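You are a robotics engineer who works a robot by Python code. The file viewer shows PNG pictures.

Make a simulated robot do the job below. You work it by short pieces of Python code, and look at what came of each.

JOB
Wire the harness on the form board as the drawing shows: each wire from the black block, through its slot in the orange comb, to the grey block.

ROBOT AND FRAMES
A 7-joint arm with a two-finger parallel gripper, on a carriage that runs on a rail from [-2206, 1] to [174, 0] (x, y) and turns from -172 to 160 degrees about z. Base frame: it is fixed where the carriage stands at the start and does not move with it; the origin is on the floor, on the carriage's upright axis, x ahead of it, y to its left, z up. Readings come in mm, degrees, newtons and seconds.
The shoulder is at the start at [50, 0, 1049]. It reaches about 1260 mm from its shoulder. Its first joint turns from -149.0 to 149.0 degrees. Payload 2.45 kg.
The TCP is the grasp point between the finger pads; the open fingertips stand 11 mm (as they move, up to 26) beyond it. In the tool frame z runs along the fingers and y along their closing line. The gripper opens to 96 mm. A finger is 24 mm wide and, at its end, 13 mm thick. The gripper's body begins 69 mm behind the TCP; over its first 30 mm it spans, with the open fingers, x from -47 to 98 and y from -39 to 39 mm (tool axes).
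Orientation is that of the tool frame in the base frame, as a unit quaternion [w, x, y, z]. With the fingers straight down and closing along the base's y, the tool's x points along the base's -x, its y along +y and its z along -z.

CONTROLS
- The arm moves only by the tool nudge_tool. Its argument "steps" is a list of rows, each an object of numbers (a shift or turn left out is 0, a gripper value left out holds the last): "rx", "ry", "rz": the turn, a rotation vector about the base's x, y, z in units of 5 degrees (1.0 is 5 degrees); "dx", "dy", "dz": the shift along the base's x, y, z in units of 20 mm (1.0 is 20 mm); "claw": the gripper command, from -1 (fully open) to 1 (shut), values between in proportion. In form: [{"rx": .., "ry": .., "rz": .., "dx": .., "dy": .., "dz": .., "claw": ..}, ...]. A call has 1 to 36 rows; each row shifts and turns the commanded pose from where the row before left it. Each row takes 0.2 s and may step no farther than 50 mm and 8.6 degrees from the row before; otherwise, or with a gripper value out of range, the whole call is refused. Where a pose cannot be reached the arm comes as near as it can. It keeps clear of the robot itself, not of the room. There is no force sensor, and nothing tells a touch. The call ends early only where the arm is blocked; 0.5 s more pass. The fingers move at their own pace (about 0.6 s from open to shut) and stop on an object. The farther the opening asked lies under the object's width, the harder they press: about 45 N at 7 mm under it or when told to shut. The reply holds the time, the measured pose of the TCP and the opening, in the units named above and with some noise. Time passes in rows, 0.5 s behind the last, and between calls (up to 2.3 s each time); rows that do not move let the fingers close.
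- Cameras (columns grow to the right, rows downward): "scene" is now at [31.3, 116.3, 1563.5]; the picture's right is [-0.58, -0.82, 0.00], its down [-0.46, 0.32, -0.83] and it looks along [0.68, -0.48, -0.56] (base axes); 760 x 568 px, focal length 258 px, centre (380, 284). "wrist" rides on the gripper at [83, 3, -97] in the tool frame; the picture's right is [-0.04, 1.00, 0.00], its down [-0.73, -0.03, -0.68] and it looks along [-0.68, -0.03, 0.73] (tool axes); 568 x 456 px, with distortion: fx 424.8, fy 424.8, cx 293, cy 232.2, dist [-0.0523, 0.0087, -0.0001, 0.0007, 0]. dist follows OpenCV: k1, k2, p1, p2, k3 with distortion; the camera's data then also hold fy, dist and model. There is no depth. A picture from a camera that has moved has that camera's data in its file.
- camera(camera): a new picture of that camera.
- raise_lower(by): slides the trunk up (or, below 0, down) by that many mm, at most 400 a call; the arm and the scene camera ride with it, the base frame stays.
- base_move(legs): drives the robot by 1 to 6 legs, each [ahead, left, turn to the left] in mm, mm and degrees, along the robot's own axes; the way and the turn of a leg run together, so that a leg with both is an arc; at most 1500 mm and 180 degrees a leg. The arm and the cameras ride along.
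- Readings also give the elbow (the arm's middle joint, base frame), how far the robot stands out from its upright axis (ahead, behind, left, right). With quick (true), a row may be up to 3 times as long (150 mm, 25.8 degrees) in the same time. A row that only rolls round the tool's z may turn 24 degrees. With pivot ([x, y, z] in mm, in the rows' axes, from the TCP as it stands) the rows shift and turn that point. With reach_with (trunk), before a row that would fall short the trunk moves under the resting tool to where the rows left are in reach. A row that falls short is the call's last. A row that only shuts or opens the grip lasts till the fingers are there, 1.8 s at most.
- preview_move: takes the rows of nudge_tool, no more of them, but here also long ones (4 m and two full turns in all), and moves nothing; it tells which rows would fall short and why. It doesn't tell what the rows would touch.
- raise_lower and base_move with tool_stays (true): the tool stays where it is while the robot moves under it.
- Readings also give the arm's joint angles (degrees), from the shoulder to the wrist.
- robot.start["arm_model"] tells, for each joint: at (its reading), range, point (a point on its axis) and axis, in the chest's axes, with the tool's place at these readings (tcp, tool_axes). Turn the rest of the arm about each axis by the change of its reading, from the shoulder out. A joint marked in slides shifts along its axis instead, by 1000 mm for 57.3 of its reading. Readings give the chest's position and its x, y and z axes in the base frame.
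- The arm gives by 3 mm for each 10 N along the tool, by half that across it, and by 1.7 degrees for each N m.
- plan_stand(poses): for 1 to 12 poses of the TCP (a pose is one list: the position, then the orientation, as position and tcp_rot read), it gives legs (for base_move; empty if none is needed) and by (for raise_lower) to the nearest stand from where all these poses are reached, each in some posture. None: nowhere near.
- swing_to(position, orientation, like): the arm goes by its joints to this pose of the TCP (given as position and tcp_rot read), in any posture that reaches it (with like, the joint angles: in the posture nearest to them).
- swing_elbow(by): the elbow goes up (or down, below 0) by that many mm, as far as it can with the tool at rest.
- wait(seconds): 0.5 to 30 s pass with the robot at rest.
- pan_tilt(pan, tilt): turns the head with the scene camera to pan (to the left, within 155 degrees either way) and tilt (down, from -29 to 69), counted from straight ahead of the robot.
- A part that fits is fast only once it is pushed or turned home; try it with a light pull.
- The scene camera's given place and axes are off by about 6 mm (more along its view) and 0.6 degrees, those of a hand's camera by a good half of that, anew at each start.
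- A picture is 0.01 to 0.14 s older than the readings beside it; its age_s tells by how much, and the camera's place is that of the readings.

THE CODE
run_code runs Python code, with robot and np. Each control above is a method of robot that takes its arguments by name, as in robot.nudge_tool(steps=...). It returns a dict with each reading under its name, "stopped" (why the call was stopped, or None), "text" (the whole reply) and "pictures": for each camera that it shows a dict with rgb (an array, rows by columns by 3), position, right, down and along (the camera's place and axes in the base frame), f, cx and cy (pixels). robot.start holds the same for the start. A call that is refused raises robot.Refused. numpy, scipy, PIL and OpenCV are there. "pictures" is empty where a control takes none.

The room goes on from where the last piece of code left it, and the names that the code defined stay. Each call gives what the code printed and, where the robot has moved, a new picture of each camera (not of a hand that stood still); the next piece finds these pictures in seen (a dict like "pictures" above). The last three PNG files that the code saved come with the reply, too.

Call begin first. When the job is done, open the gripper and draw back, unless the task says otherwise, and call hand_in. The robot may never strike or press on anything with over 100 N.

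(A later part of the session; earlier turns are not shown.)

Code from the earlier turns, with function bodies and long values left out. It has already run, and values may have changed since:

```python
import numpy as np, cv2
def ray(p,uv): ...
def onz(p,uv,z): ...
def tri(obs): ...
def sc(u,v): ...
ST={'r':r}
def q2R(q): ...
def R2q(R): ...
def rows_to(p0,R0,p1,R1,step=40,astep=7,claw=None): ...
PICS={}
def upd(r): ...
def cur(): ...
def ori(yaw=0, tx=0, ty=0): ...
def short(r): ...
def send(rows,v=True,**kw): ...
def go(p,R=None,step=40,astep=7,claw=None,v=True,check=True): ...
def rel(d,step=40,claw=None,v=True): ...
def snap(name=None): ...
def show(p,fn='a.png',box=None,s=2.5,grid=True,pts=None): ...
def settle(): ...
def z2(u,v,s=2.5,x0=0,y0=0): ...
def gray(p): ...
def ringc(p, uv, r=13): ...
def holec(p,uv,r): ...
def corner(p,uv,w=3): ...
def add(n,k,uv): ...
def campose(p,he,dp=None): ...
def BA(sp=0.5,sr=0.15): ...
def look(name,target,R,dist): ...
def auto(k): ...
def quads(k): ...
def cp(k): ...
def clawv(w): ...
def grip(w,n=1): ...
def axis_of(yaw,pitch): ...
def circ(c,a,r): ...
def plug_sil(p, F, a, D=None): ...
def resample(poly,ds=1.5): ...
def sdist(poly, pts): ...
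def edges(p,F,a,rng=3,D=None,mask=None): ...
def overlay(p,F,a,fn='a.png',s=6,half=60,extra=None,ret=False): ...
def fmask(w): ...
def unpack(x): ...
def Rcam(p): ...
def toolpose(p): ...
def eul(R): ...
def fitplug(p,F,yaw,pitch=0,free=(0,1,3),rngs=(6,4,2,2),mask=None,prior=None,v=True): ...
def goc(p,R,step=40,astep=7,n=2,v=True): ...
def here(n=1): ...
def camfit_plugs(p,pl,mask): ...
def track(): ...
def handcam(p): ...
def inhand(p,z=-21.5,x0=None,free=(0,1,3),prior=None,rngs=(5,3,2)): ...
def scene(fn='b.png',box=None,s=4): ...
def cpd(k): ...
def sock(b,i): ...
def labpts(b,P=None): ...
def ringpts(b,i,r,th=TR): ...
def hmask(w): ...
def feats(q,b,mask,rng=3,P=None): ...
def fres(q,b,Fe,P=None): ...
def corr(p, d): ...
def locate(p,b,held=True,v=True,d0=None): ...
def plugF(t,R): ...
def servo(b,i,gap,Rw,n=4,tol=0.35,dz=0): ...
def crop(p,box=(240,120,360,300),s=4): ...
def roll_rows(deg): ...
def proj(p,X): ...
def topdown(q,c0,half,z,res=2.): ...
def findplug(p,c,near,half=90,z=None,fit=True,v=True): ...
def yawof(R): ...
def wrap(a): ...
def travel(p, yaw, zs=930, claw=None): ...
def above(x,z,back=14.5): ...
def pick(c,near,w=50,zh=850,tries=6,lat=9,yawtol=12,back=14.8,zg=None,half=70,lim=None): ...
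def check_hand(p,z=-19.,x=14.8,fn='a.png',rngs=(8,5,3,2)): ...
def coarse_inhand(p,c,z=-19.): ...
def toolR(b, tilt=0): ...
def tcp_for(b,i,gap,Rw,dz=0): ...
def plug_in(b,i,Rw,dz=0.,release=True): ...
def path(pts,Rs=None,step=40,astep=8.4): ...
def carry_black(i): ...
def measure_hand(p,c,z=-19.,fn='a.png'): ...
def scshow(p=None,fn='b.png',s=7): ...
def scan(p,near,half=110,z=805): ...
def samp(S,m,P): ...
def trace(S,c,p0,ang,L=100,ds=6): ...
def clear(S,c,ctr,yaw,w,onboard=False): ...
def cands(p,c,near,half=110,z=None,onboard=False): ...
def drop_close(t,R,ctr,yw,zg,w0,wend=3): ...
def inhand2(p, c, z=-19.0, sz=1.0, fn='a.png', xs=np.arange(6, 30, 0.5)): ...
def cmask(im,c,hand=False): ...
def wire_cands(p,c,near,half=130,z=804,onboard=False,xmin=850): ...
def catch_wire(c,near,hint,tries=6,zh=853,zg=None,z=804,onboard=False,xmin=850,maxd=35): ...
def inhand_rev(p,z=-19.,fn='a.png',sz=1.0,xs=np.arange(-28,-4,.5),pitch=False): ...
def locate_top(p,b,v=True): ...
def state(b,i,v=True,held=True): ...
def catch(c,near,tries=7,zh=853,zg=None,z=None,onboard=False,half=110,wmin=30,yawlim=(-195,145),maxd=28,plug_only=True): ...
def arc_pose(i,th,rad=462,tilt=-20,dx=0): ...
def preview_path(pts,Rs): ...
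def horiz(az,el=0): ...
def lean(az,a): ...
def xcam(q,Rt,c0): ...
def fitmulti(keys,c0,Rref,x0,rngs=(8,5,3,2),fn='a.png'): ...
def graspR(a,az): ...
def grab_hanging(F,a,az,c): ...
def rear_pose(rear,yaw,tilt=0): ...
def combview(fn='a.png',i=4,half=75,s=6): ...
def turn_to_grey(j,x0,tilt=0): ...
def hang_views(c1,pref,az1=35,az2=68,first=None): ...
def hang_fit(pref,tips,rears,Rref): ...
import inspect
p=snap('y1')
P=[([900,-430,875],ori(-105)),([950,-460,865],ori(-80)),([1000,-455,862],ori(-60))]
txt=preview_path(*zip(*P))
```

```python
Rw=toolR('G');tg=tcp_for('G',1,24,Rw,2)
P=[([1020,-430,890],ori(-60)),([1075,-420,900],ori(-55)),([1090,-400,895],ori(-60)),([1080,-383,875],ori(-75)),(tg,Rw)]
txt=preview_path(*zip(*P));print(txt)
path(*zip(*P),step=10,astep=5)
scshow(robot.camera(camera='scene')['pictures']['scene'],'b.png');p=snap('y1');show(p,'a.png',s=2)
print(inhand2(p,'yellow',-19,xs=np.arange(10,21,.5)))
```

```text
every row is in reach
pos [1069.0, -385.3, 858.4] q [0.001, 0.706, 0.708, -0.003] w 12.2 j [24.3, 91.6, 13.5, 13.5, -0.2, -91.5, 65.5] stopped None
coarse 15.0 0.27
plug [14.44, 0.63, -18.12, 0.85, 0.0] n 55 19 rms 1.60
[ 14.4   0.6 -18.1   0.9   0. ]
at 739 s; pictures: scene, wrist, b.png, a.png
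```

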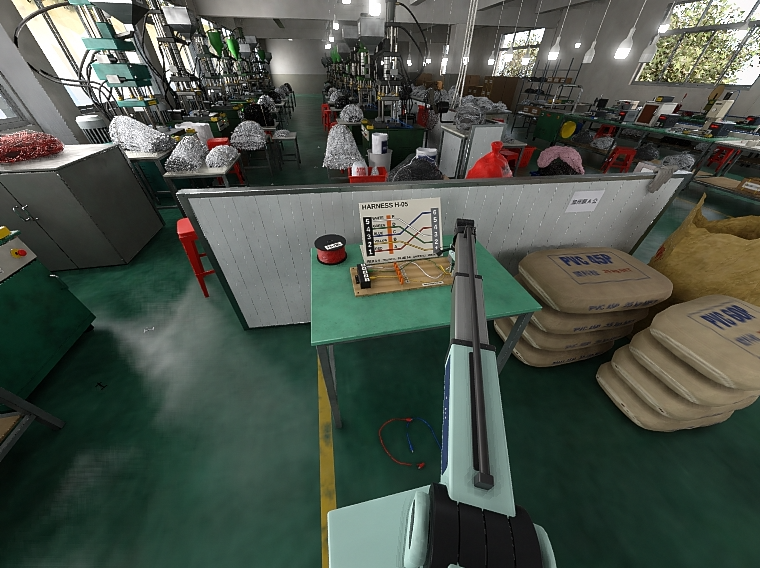

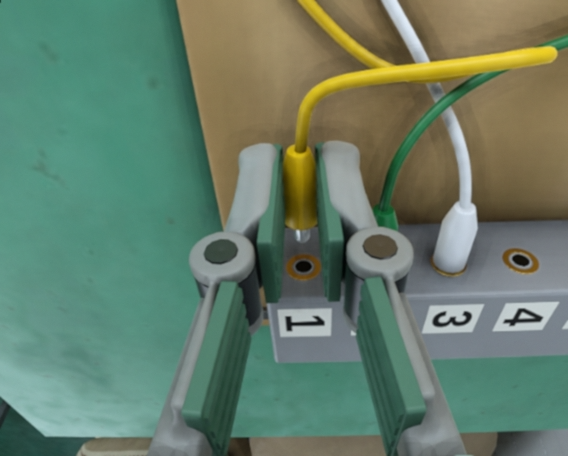

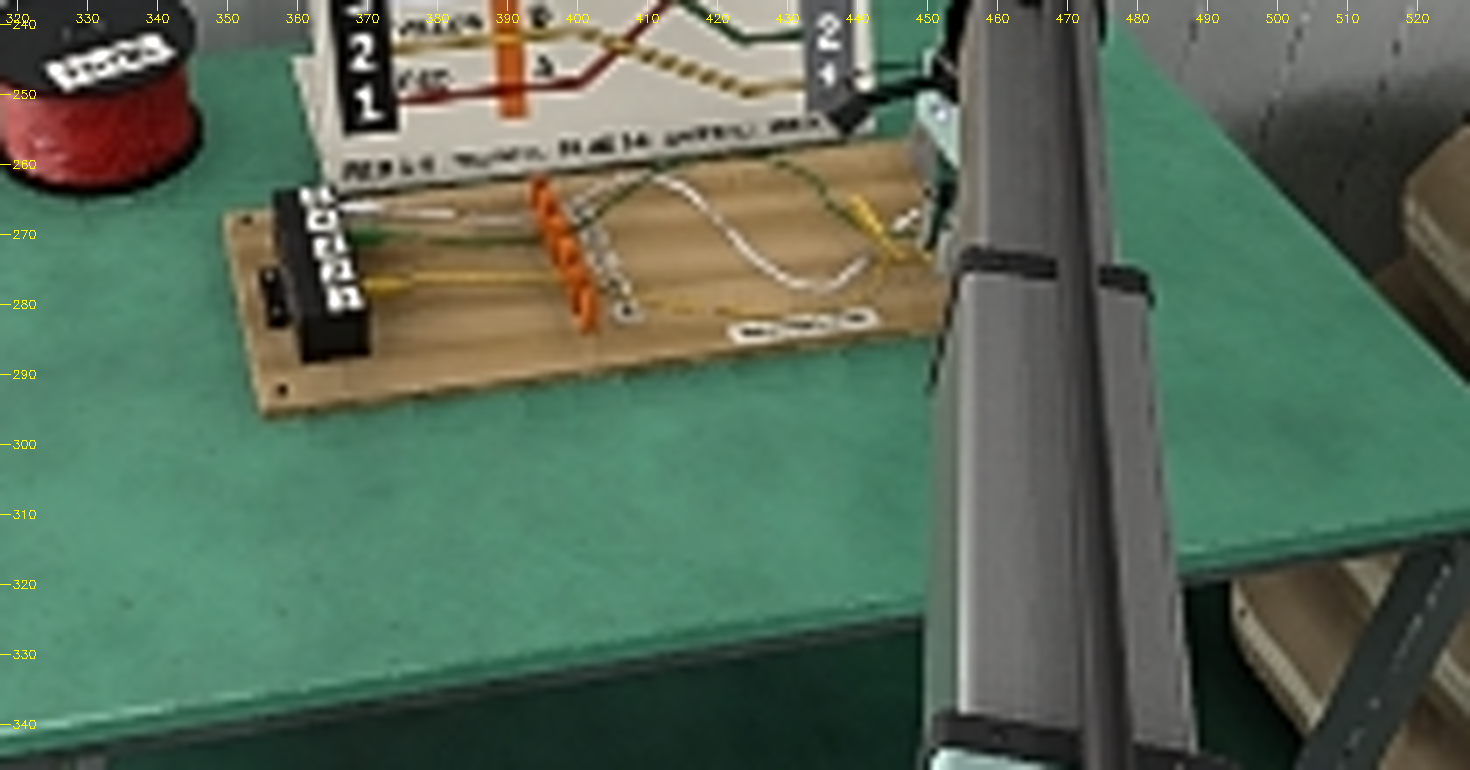

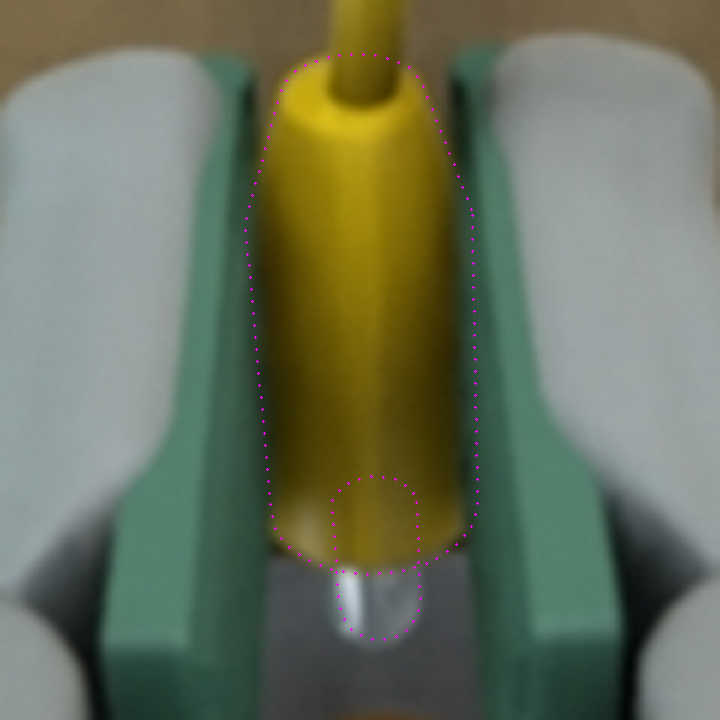

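```python
G=np.array([15.1,0.35,-19.0,0,0]);Rw=toolR('G')
ok=plug_in('G',1,Rw,dz=-.5)
```

```text
F-sock [-0.24, 26.04, 1.43] axis [0.002, -1.0, 0.0] nf 3 9 d [0.3 0.5 0.1] w 12.2
F-sock [-0.08, 12.41, -0.95] axis [0.002, -1.0, 0.004] nf 3 6 d [ 0.3  0.8 -0.2] w 11.7
F-sock [-0.05, 6.67, -0.92] axis [0.002, -1.0, -0.0] nf 3 6 d [ 0.5  0.4 -0. ] w 11.7
F-sock [0.22, -0.8, -1.47] axis [0.003, -1.0, -0.006] nf 2 6 d [2.4 0.1 0.1] w 11.7
F-sock [0.18, -0.84, -1.51] axis [0.002, -1.0, 0.008] nf 2 6 d [ 1.3  0.2 -0.9] w 11.7
seated 753.1
at 754 s; pictures: scene, wrist, b.png
```

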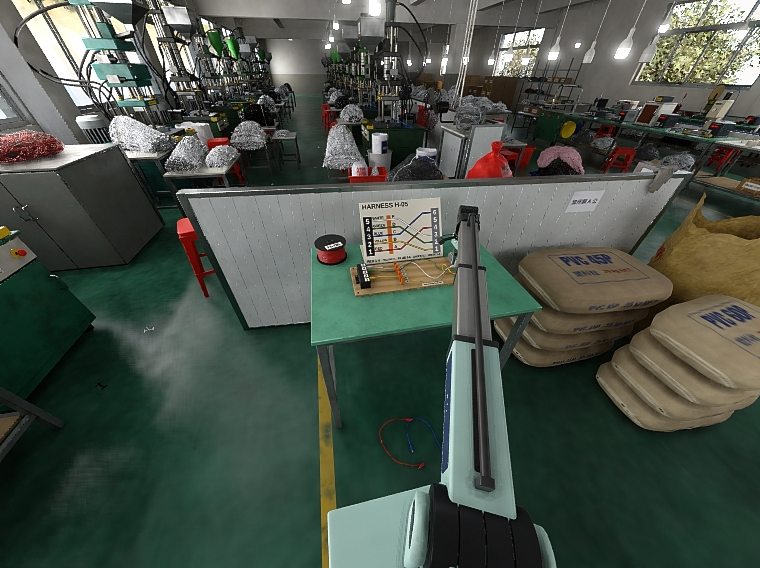

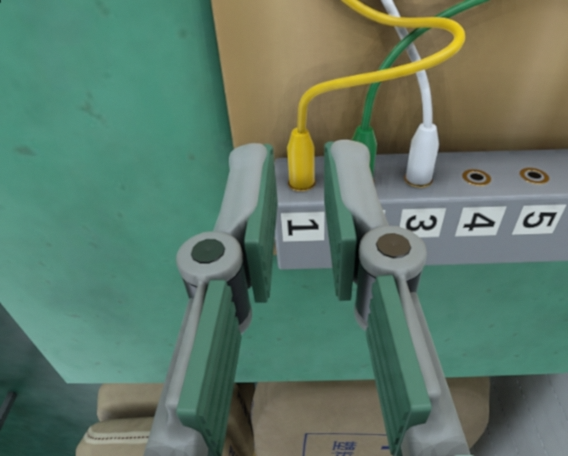

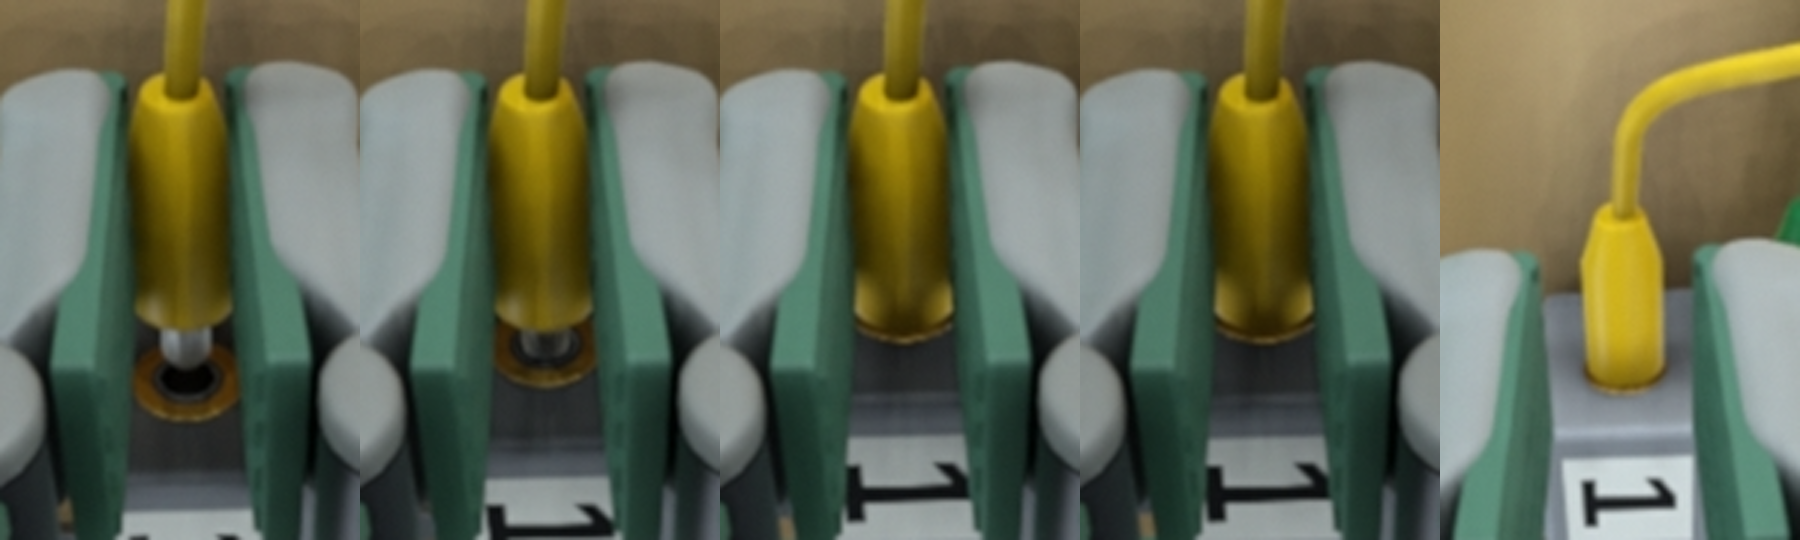

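```python
path([[1040,-400,1000],[850,-480,1050]],[ori(-90),ori(-90)],step=35)
sp=robot.camera(camera='scene')['pictures']['scene'];show(sp,'a.png',box=(330,390,500,520),s=8)
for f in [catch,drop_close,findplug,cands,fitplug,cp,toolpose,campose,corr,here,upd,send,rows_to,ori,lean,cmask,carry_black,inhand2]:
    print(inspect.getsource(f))
r=ST['r'];print({k:v for k,v in r.items() if k not in('pictures','text')})
print(robot.start['arm_model'])
```

```text
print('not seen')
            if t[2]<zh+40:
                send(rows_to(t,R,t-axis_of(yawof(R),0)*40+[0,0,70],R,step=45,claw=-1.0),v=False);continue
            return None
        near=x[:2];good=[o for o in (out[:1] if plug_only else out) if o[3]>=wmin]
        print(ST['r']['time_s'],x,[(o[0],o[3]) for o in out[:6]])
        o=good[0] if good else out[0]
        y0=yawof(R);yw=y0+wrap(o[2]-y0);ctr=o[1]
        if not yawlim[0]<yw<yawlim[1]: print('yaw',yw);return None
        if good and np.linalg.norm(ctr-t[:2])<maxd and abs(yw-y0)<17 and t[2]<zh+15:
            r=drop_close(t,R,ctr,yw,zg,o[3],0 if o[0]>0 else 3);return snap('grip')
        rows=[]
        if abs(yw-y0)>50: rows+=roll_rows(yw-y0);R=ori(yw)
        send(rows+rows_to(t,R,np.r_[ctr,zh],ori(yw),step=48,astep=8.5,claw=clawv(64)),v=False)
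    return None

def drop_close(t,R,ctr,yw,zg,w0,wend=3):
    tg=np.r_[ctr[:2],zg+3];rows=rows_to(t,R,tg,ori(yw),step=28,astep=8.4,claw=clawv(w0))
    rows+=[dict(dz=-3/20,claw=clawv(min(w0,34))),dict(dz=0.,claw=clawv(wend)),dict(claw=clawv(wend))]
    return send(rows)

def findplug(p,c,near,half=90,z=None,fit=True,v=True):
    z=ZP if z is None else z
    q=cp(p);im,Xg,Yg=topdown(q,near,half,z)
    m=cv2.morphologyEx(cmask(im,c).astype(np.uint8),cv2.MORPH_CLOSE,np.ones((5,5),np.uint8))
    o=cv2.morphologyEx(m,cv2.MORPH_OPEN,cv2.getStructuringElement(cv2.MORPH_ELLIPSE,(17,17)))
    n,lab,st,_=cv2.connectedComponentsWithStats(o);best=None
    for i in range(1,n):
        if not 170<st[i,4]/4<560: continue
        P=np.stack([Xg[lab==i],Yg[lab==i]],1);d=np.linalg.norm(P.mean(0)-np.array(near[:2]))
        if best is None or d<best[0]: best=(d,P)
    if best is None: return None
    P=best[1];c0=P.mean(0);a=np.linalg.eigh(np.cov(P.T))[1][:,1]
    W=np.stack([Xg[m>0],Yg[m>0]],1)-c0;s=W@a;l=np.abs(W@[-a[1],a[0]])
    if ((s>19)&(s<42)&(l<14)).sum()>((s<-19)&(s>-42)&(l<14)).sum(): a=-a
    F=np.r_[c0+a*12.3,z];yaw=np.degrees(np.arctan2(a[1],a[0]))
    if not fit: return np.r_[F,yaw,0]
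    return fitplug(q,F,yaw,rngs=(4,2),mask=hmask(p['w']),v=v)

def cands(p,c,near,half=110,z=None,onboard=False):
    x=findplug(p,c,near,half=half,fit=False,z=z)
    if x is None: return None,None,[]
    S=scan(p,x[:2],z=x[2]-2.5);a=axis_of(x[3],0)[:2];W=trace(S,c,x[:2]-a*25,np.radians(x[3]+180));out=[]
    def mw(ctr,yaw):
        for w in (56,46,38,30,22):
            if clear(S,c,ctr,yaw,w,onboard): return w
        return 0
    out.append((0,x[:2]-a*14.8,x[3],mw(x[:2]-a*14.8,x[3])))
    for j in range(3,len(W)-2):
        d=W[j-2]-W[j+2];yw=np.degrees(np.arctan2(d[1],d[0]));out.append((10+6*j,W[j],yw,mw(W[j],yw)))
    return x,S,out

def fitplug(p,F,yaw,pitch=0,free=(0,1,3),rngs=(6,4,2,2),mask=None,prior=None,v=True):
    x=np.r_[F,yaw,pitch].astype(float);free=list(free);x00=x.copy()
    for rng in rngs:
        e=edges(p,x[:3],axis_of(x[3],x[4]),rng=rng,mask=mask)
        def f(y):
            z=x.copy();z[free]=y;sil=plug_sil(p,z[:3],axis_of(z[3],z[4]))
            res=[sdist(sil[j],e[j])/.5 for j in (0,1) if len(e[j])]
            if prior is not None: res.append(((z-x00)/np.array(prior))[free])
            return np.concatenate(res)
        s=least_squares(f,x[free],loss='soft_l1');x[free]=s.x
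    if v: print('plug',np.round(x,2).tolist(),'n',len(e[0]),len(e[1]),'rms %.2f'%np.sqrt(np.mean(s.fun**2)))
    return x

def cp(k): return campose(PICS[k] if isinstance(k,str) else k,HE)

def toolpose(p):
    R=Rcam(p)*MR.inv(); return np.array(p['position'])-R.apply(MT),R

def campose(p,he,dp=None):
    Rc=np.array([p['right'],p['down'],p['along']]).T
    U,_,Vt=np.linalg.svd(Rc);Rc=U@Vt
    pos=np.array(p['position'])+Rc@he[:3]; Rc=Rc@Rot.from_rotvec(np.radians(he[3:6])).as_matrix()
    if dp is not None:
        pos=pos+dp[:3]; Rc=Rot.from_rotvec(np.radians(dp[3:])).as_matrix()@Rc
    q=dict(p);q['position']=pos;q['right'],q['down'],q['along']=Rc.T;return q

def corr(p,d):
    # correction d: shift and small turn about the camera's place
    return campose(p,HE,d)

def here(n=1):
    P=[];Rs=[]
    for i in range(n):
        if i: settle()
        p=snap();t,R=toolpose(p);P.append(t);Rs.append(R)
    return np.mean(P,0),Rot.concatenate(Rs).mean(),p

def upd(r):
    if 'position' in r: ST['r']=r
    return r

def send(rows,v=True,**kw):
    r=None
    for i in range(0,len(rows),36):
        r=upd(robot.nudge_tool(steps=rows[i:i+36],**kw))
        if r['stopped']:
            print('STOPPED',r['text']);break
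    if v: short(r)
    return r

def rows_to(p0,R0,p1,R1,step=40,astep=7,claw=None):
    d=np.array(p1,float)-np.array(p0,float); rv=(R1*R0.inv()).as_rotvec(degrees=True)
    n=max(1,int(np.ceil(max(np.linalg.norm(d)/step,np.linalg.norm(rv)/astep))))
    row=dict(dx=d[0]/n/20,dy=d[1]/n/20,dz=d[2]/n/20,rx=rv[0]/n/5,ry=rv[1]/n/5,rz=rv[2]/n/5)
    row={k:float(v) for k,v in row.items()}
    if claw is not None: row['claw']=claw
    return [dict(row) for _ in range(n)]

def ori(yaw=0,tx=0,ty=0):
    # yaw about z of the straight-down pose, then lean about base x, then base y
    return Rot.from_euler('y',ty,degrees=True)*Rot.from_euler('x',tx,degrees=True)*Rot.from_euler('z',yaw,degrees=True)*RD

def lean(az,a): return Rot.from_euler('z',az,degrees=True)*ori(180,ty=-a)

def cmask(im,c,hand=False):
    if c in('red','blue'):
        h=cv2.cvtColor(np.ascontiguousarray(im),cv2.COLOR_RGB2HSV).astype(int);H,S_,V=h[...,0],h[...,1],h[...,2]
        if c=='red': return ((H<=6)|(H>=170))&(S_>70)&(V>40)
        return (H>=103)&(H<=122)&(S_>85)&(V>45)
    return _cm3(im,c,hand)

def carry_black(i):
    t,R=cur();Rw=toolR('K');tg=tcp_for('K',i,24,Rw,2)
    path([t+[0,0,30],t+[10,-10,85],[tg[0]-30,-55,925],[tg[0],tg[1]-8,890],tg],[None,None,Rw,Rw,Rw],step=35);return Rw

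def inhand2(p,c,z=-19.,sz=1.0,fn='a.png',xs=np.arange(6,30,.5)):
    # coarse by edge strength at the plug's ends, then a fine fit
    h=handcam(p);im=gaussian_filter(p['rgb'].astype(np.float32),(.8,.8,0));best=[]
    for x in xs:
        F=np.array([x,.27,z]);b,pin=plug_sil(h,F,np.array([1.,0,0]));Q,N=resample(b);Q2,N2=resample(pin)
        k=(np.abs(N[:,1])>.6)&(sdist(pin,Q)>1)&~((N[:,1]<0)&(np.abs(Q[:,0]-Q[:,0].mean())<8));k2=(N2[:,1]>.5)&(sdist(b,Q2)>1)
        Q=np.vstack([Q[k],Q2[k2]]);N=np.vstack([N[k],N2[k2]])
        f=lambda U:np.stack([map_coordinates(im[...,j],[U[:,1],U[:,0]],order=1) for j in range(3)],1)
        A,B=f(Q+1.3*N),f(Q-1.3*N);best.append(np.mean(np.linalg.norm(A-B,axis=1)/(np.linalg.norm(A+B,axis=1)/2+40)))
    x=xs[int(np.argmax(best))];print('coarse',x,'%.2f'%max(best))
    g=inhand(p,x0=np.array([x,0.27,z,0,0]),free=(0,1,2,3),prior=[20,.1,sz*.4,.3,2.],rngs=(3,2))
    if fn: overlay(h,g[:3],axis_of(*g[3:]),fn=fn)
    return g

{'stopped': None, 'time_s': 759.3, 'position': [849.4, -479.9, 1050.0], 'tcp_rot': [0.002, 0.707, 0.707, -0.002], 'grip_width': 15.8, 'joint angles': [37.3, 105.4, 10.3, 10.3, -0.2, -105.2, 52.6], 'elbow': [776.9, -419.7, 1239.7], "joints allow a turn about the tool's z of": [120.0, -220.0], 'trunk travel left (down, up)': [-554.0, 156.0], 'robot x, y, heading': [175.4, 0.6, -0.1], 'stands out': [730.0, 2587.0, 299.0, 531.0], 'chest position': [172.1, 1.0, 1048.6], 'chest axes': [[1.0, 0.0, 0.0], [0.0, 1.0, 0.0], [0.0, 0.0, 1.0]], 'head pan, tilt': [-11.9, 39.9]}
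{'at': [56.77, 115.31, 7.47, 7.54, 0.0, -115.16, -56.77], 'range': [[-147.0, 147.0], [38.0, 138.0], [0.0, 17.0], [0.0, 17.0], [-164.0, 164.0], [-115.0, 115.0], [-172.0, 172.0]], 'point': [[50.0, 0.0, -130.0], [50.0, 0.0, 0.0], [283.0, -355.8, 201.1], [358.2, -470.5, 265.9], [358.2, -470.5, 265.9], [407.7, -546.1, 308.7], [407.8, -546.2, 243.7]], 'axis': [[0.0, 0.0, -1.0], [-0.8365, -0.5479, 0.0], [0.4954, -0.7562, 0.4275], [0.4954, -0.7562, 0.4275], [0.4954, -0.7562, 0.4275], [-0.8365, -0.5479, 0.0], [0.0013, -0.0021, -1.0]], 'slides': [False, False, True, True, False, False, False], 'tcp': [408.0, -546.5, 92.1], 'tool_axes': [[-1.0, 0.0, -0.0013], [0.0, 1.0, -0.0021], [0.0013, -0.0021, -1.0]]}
at 760 s; pictures: scene, wrist, a.png
```

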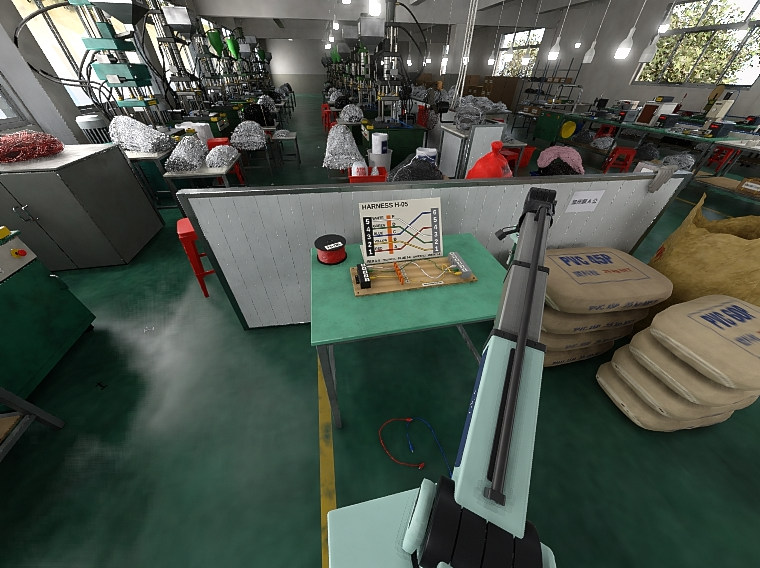

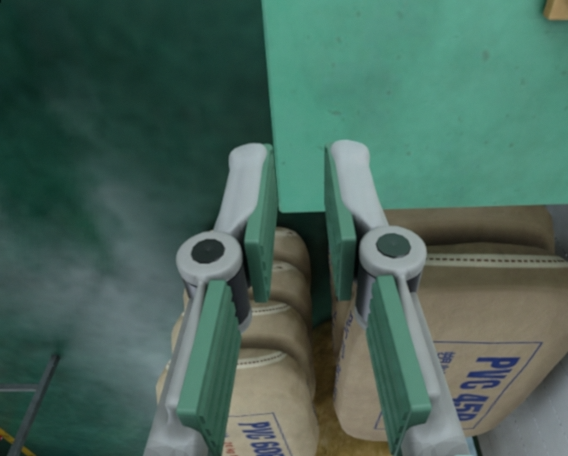

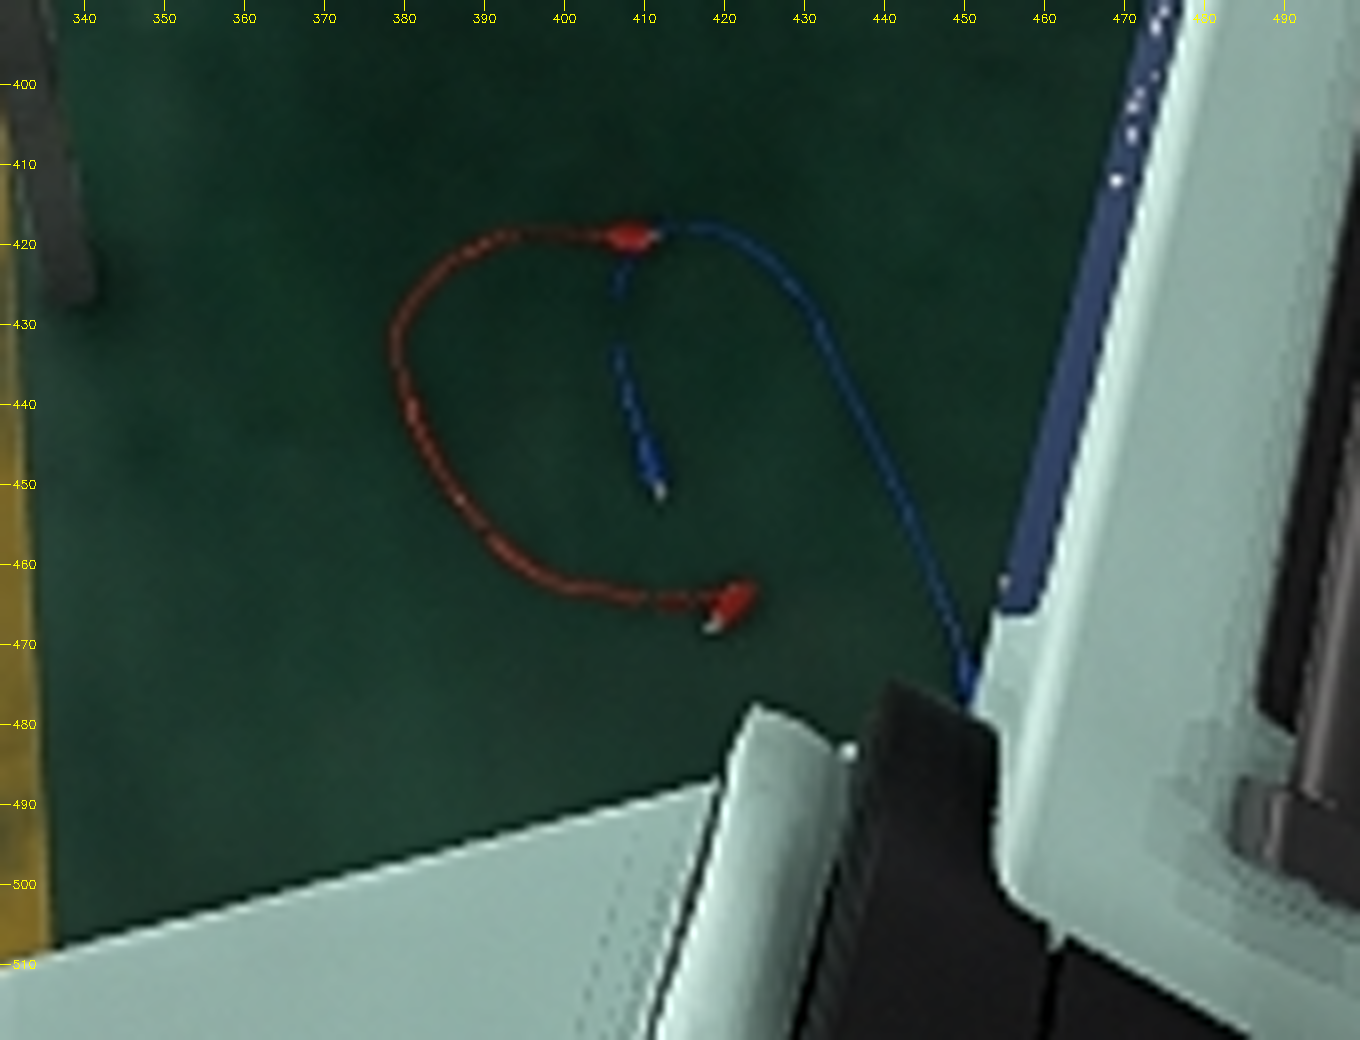

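```python
for n,px in dict(red1=(408,419),red2=(421,465),redarc=(379,433),blue1=(411,447),blue2=(450,475),bluearc=(418,418),leg=(339,427),car=(420,487),car2=(336,508)).items():
    print(n,onz(sp,px,5))
print(sp['position'])
q=lambda R:np.roll(R.as_quat(),1).tolist()
poses=[[700,-150,25]+q(ori(-90)),[580,-130,25]+q(ori(170)),[500,-120,25]+q(ori(120)),[600,-100,200]+q(ori(90))]
print(robot.plan_stand(poses=poses)['text'])
```

```text
red1 [ 806.3 -138.2    5. ]
red2 [ 576.8 -138.3    5. ]
redarc [768.1  40.4   5. ]
blue1 [ 665.4 -112.7    5. ]
blue2 [ 507.  -265.6    5. ]
bluearc [ 799.7 -196.4    5. ]
leg [845.1 254.5   5. ]
car [ 492.1 -104.3    5. ]
car2 [498.  298.4   5. ]
[ 214.7  151.5 1554.3]
legs: [[-74.6, 0.0, 0.0]]
by: -400.0
at 763 s; pictures: scene, wrist
```

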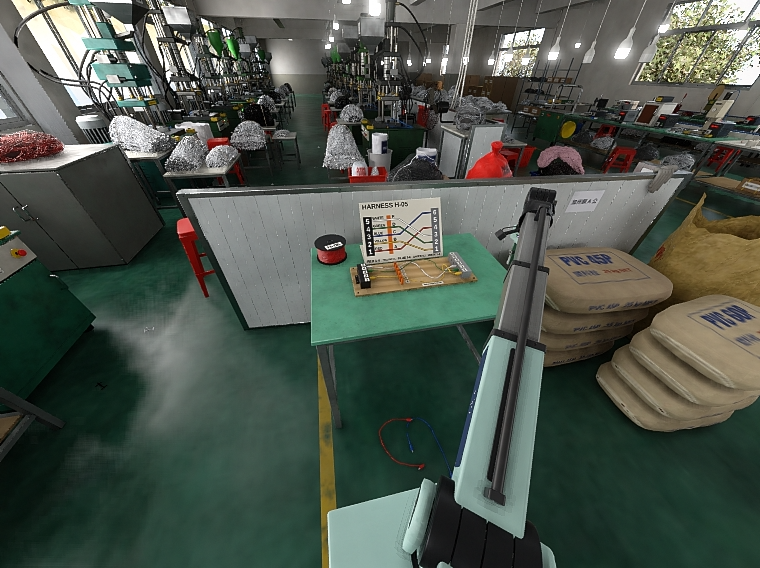

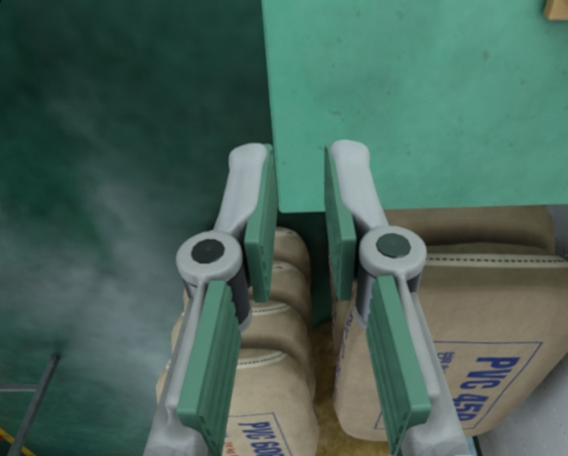

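```python
P=[([720,-350,1000],ori(-90)),([690,-150,900],ori(-90)),([690,-100,800],ori(-90))]
txt=preview_path(*zip(*P));print(txt)
if 'every row' in txt:
    path(*zip(*P),step=40)
    r=upd(robot.raise_lower(by=-400));short(r)
    send([dict(claw=-1.0)])
    print(preview_path([[690,40,300]],[ori(-90)]))
```

```text
every row is in reach
pos [690.9, -99.4, 801.4] q [0.0, 0.707, 0.707, 0.0] w 15.8 j [11.9, 86.2, 0.6, 0.6, 0.0, -86.2, 78.0] stopped None
pos [690.3, -99.1, 401.4] q [0.0, 0.707, 0.707, 0.001] w 15.8 j [12.0, 86.3, 0.6, 0.6, 0.1, -86.2, 78.0] stopped None
pos [691.2, -98.3, 401.0] q [0.0, 0.707, 0.707, 0.001] w 95.5 j [12.0, 86.2, 0.6, 0.6, 0.1, -86.1, 78.0] stopped None
every row is in reach
at 777 s; pictures: scene, wrist
```

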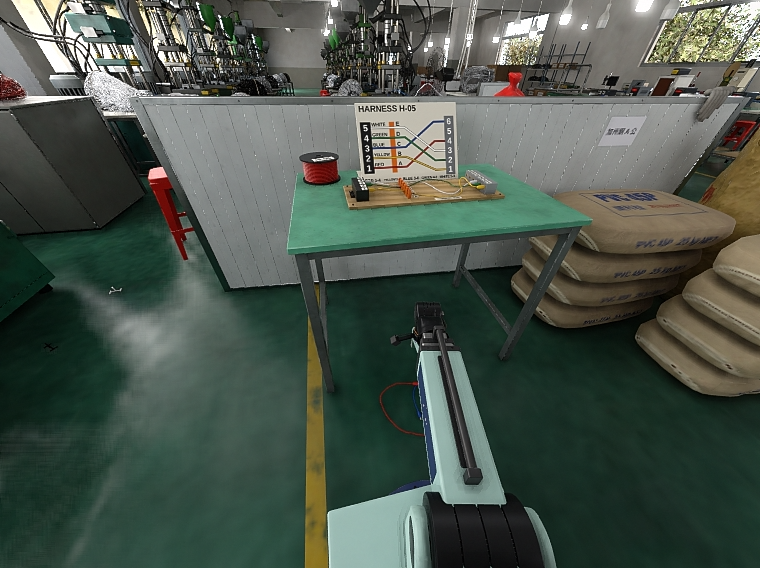

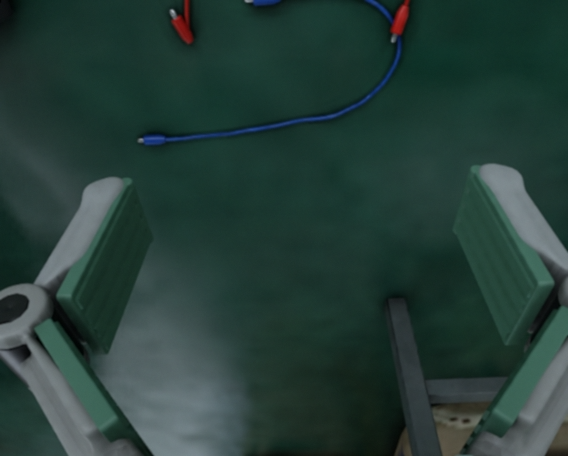

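```python
path([[690,20,260]],[ori(-90)],step=35)
p=snap('fl1');show(p,'a.png',s=2.5)
```

```text
pos [689.3, 18.8, 259.9] q [0.0, 0.707, 0.707, 0.0] w 95.5 j [-2.3, 69.7, 1.1, 1.1, 0.0, -69.6, 92.2] stopped None
at 783 s; pictures: scene, wrist, a.png
```

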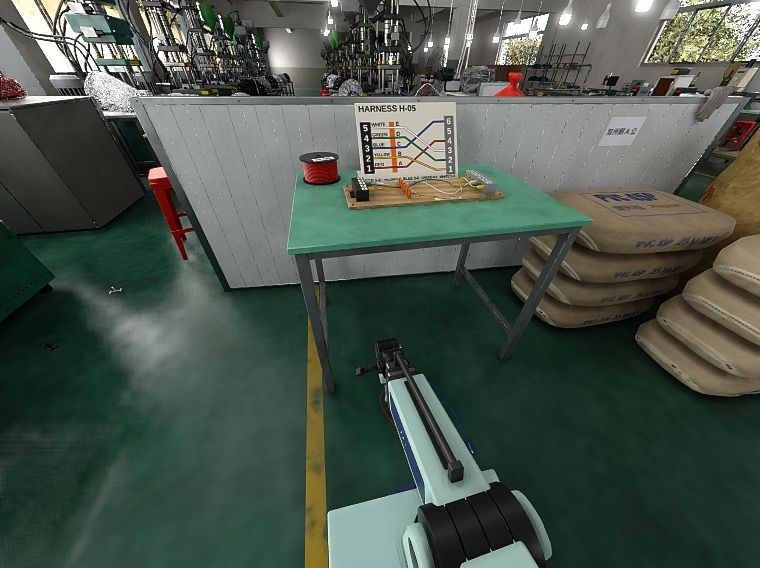

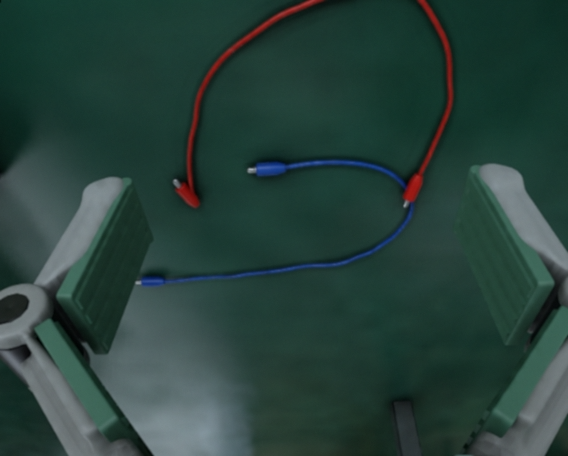

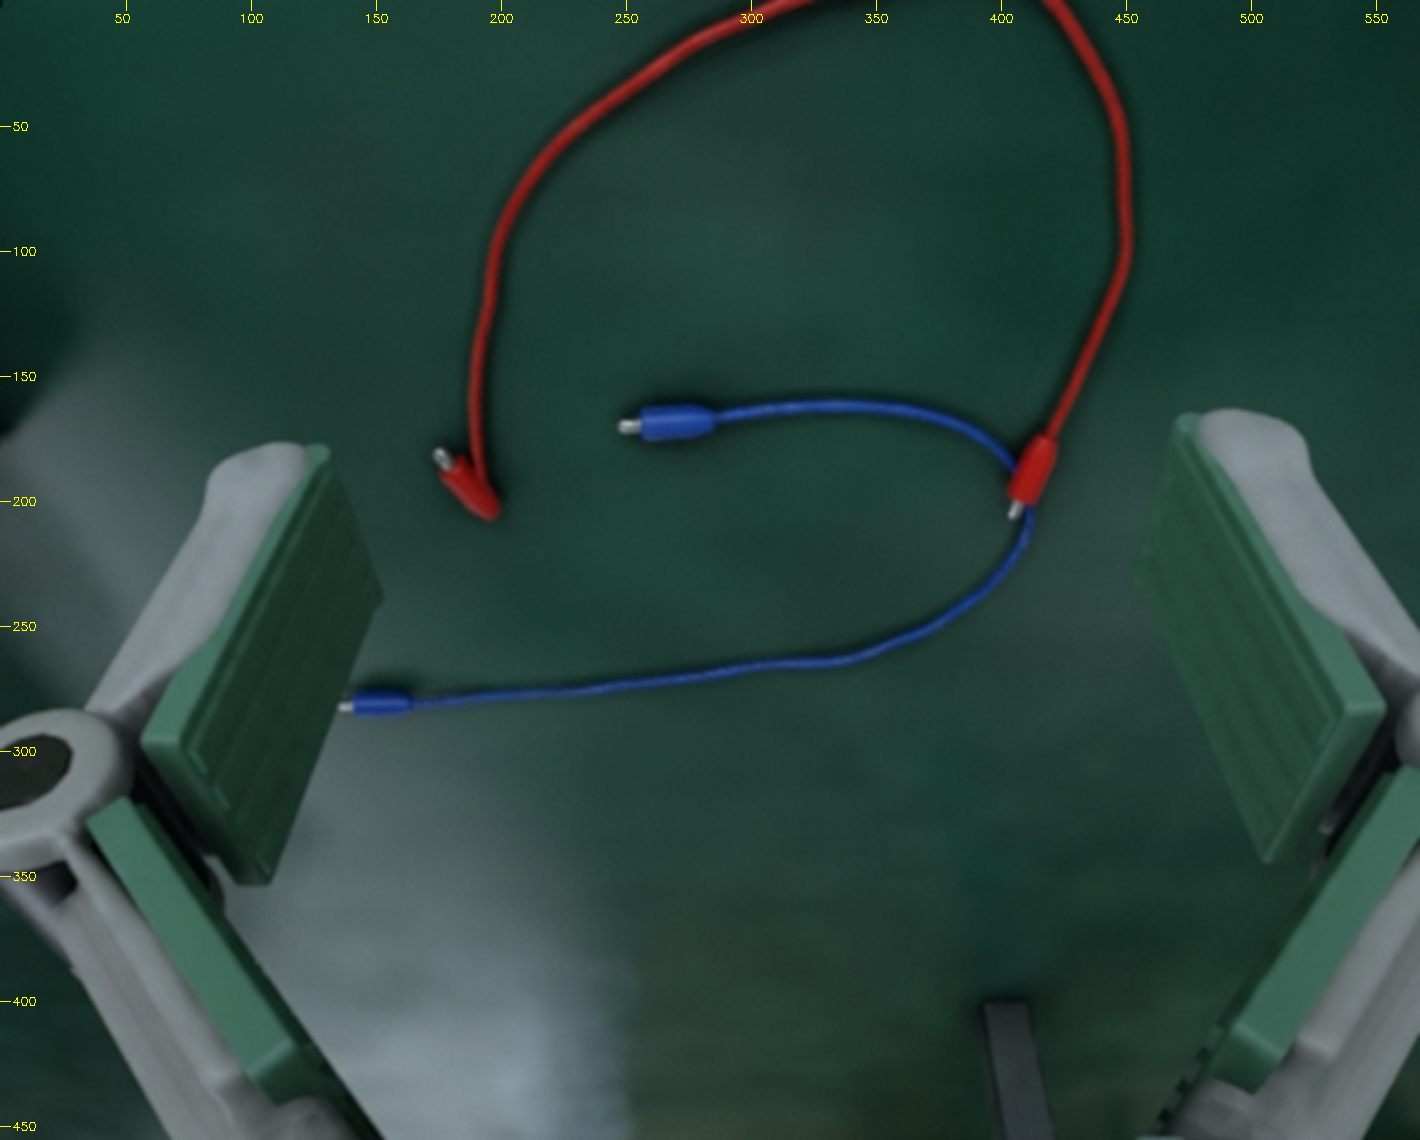

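```python
q=cp('fl1')
for n,px in dict(red1=(412,188),red2=(188,194),blue1=(270,168),blue2=(152,282)).items(): print(n,onz(q,px,5.5))
P=[([620,-90,130],ori(-90))]
print(preview_path(*zip(*P)))
path(*zip(*P),step=35)
p=snap('fl2');c=proj(cp(p),[[583,-140,5]])[0].astype(int);show(p,'a.png',box=(max(c[0]-70,0),max(c[1]-70,0),c[0]+70,c[1]+50),s=8)
```

```text
red1 [ 801.  -165.4    5.5]
red2 [ 571.4 -163.9    5.5]
blue1 [ 658.4 -135.5    5.5]
blue2 [ 496.7 -300.1    5.5]
every row is in reach
pos [620.1, -89.3, 129.9] q [-0.001, 0.706, 0.708, 0.002] w 95.5 j [12.8, 53.5, 1.4, 1.4, 0.3, -53.3, 77.0] stopped None
at 789 s; pictures: scene, wrist, a.png
```

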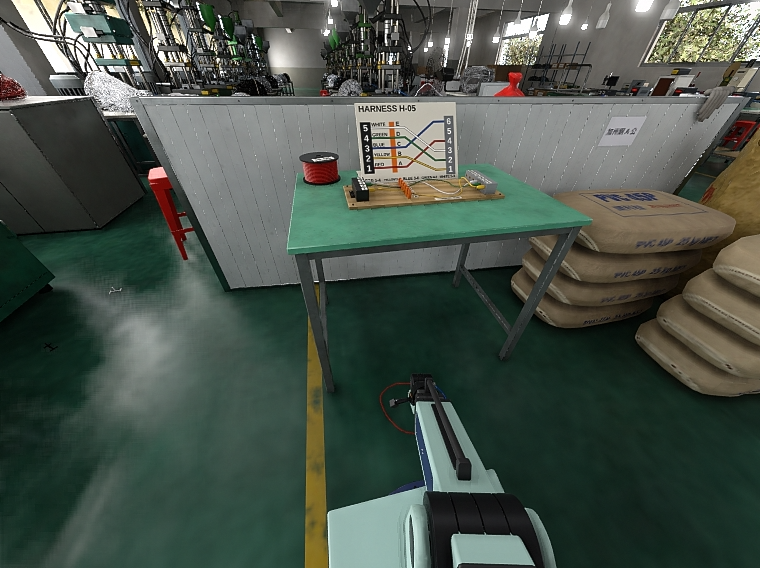

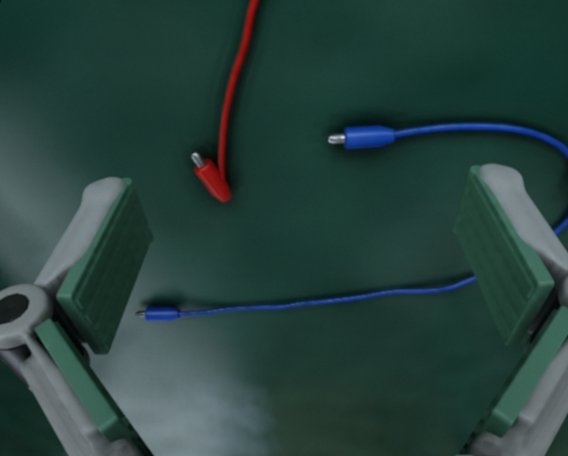

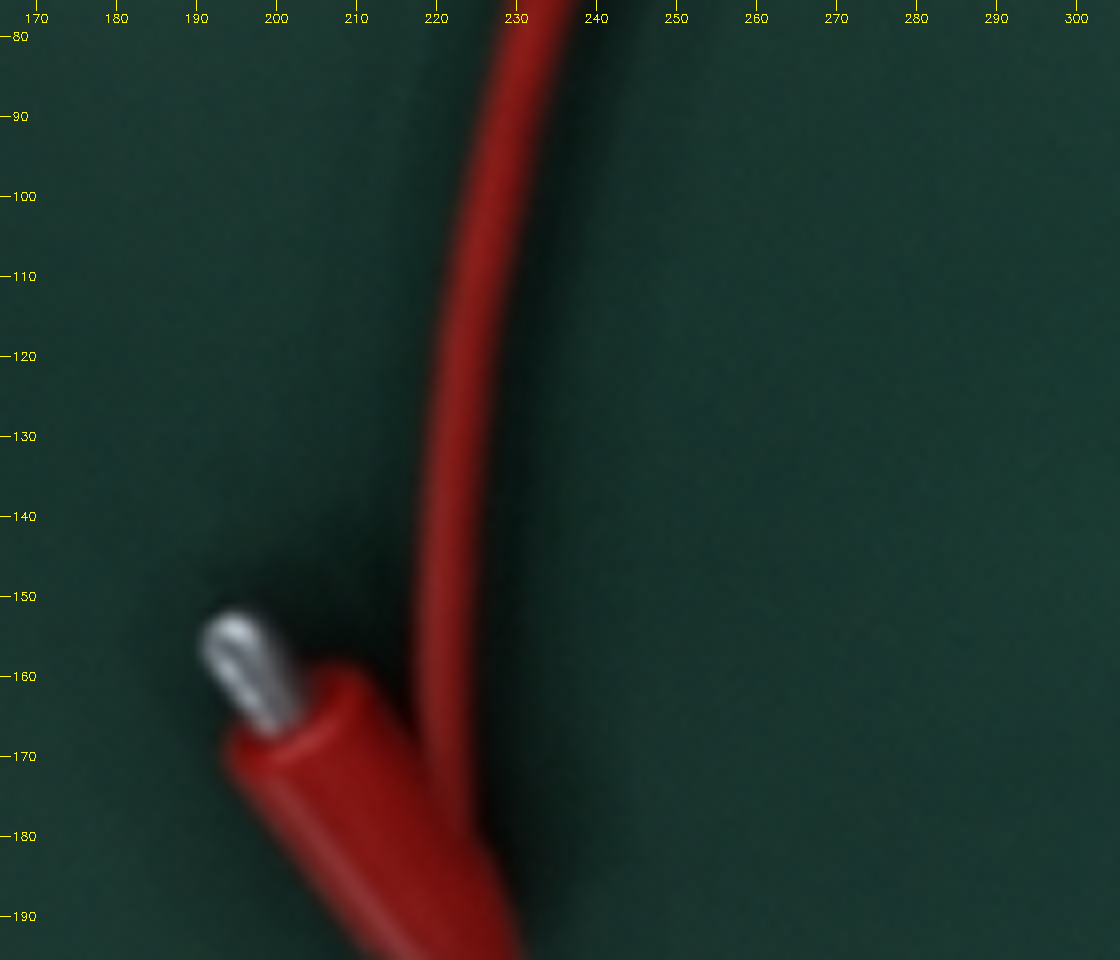

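```python
for k in('fl1','fl2'): print(findplug(PICS[k],'blue',[658,-135],z=6))
t,R=cur()
P=[([690,-135,110],ori(-135)),([680,-135,75],ori(-178))]
txt=preview_path(*zip(*P));print(txt)
path(*zip(*P),step=30)
p=snap('fl3');x=findplug(p,'blue',[658,-135],z=6);print(x)
overlay(cp(p),x[:3],axis_of(*x[3:]),fn='a.png')
```

```text
plug [645.55, -136.57, 6.0, -176.41, 0.0] n 43 12 rms 0.99
[ 645.5 -136.6    6.  -176.4    0. ]
plug [646.33, -136.58, 6.0, -177.17, 0.0] n 75 24 rms 1.01
[ 646.3 -136.6    6.  -177.2    0. ]
every row is in reach
pos [679.6, -136.0, 74.9] q [-0.003, 1.0, 0.015, 0.0] w 95.5 j [16.7, 53.2, 3.9, 3.9, 0.5, -53.4, 161.3] stopped None
plug [645.06, -134.05, 6.0, -178.27, 0.0] n 89 17 rms 1.19
[ 645.1 -134.     6.  -178.3    0. ]
at 796 s; pictures: scene, wrist, a.png
```

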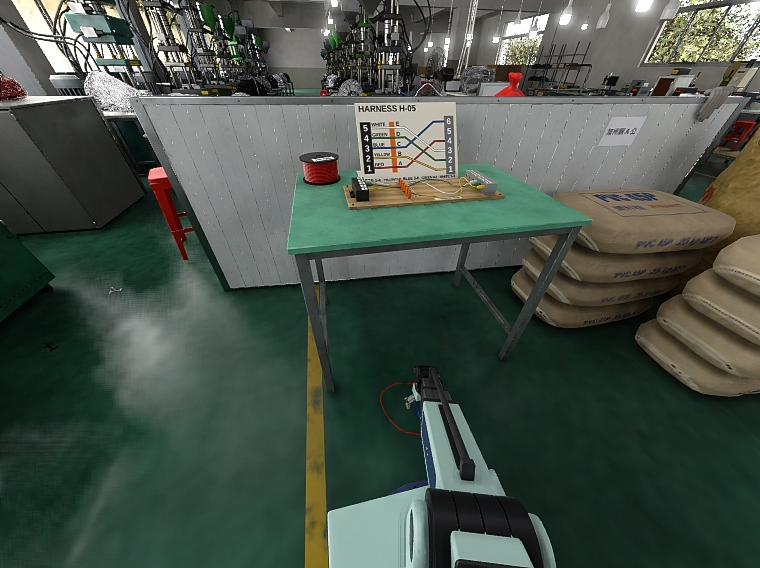

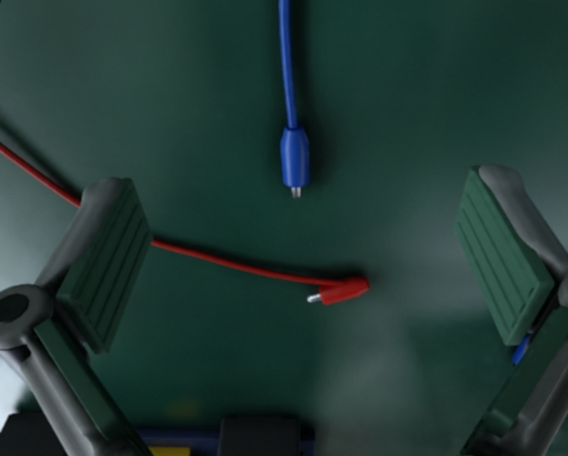

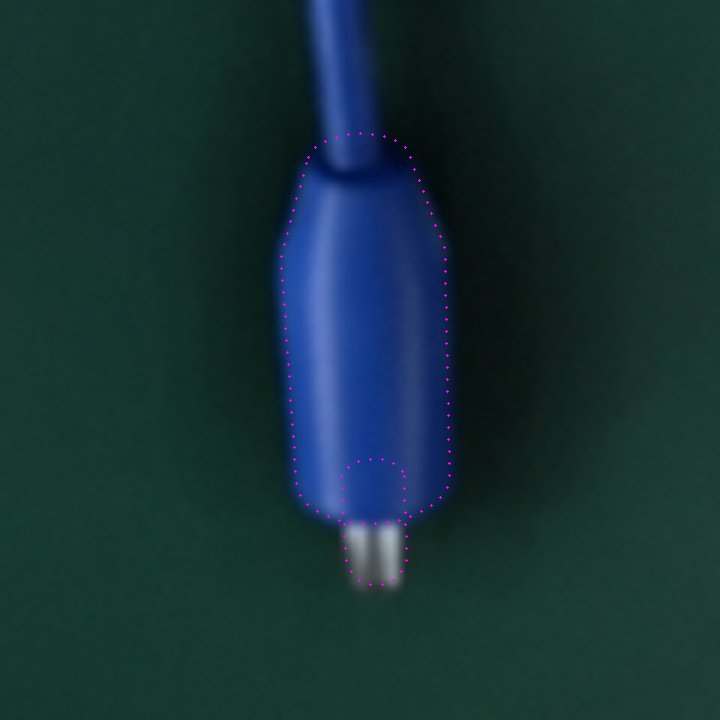

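```python
p=catch('blue',[658,-135],zh=53,zg=26.3,z=7,onboard=True)
if p is not None:
    print(toolpose(p)[0],ST['r']['position'])
    g=inhand2(p,'blue',-19,xs=np.arange(8,24,.5));print(g)
```

```text
794.7 [ 644.4 -134.     7.  -177.7    0. ] [(0, 56), (28, 56), (34, 56), (40, 56), (46, 56)]
800.0 [ 644.2 -133.7    7.  -178.1    0. ] [(0, 56), (28, 56), (34, 56)]
pos [660.4, -133.0, 26.7] q [0.001, 1.0, 0.018, 0.001] w 11.6 j [16.9, 48.5, 4.3, 4.3, -0.1, -48.2, 161.2] stopped None
[ 659.6 -131.8   26.7] [660.4, -133.0, 26.7]
coarse 14.0 0.34
plug [14.42, 0.33, -19.32, 0.46, 0.0] n 48 15 rms 1.38
[ 14.4   0.3 -19.3   0.5   0. ]
at 803 s; pictures: scene, wrist, a.png
```

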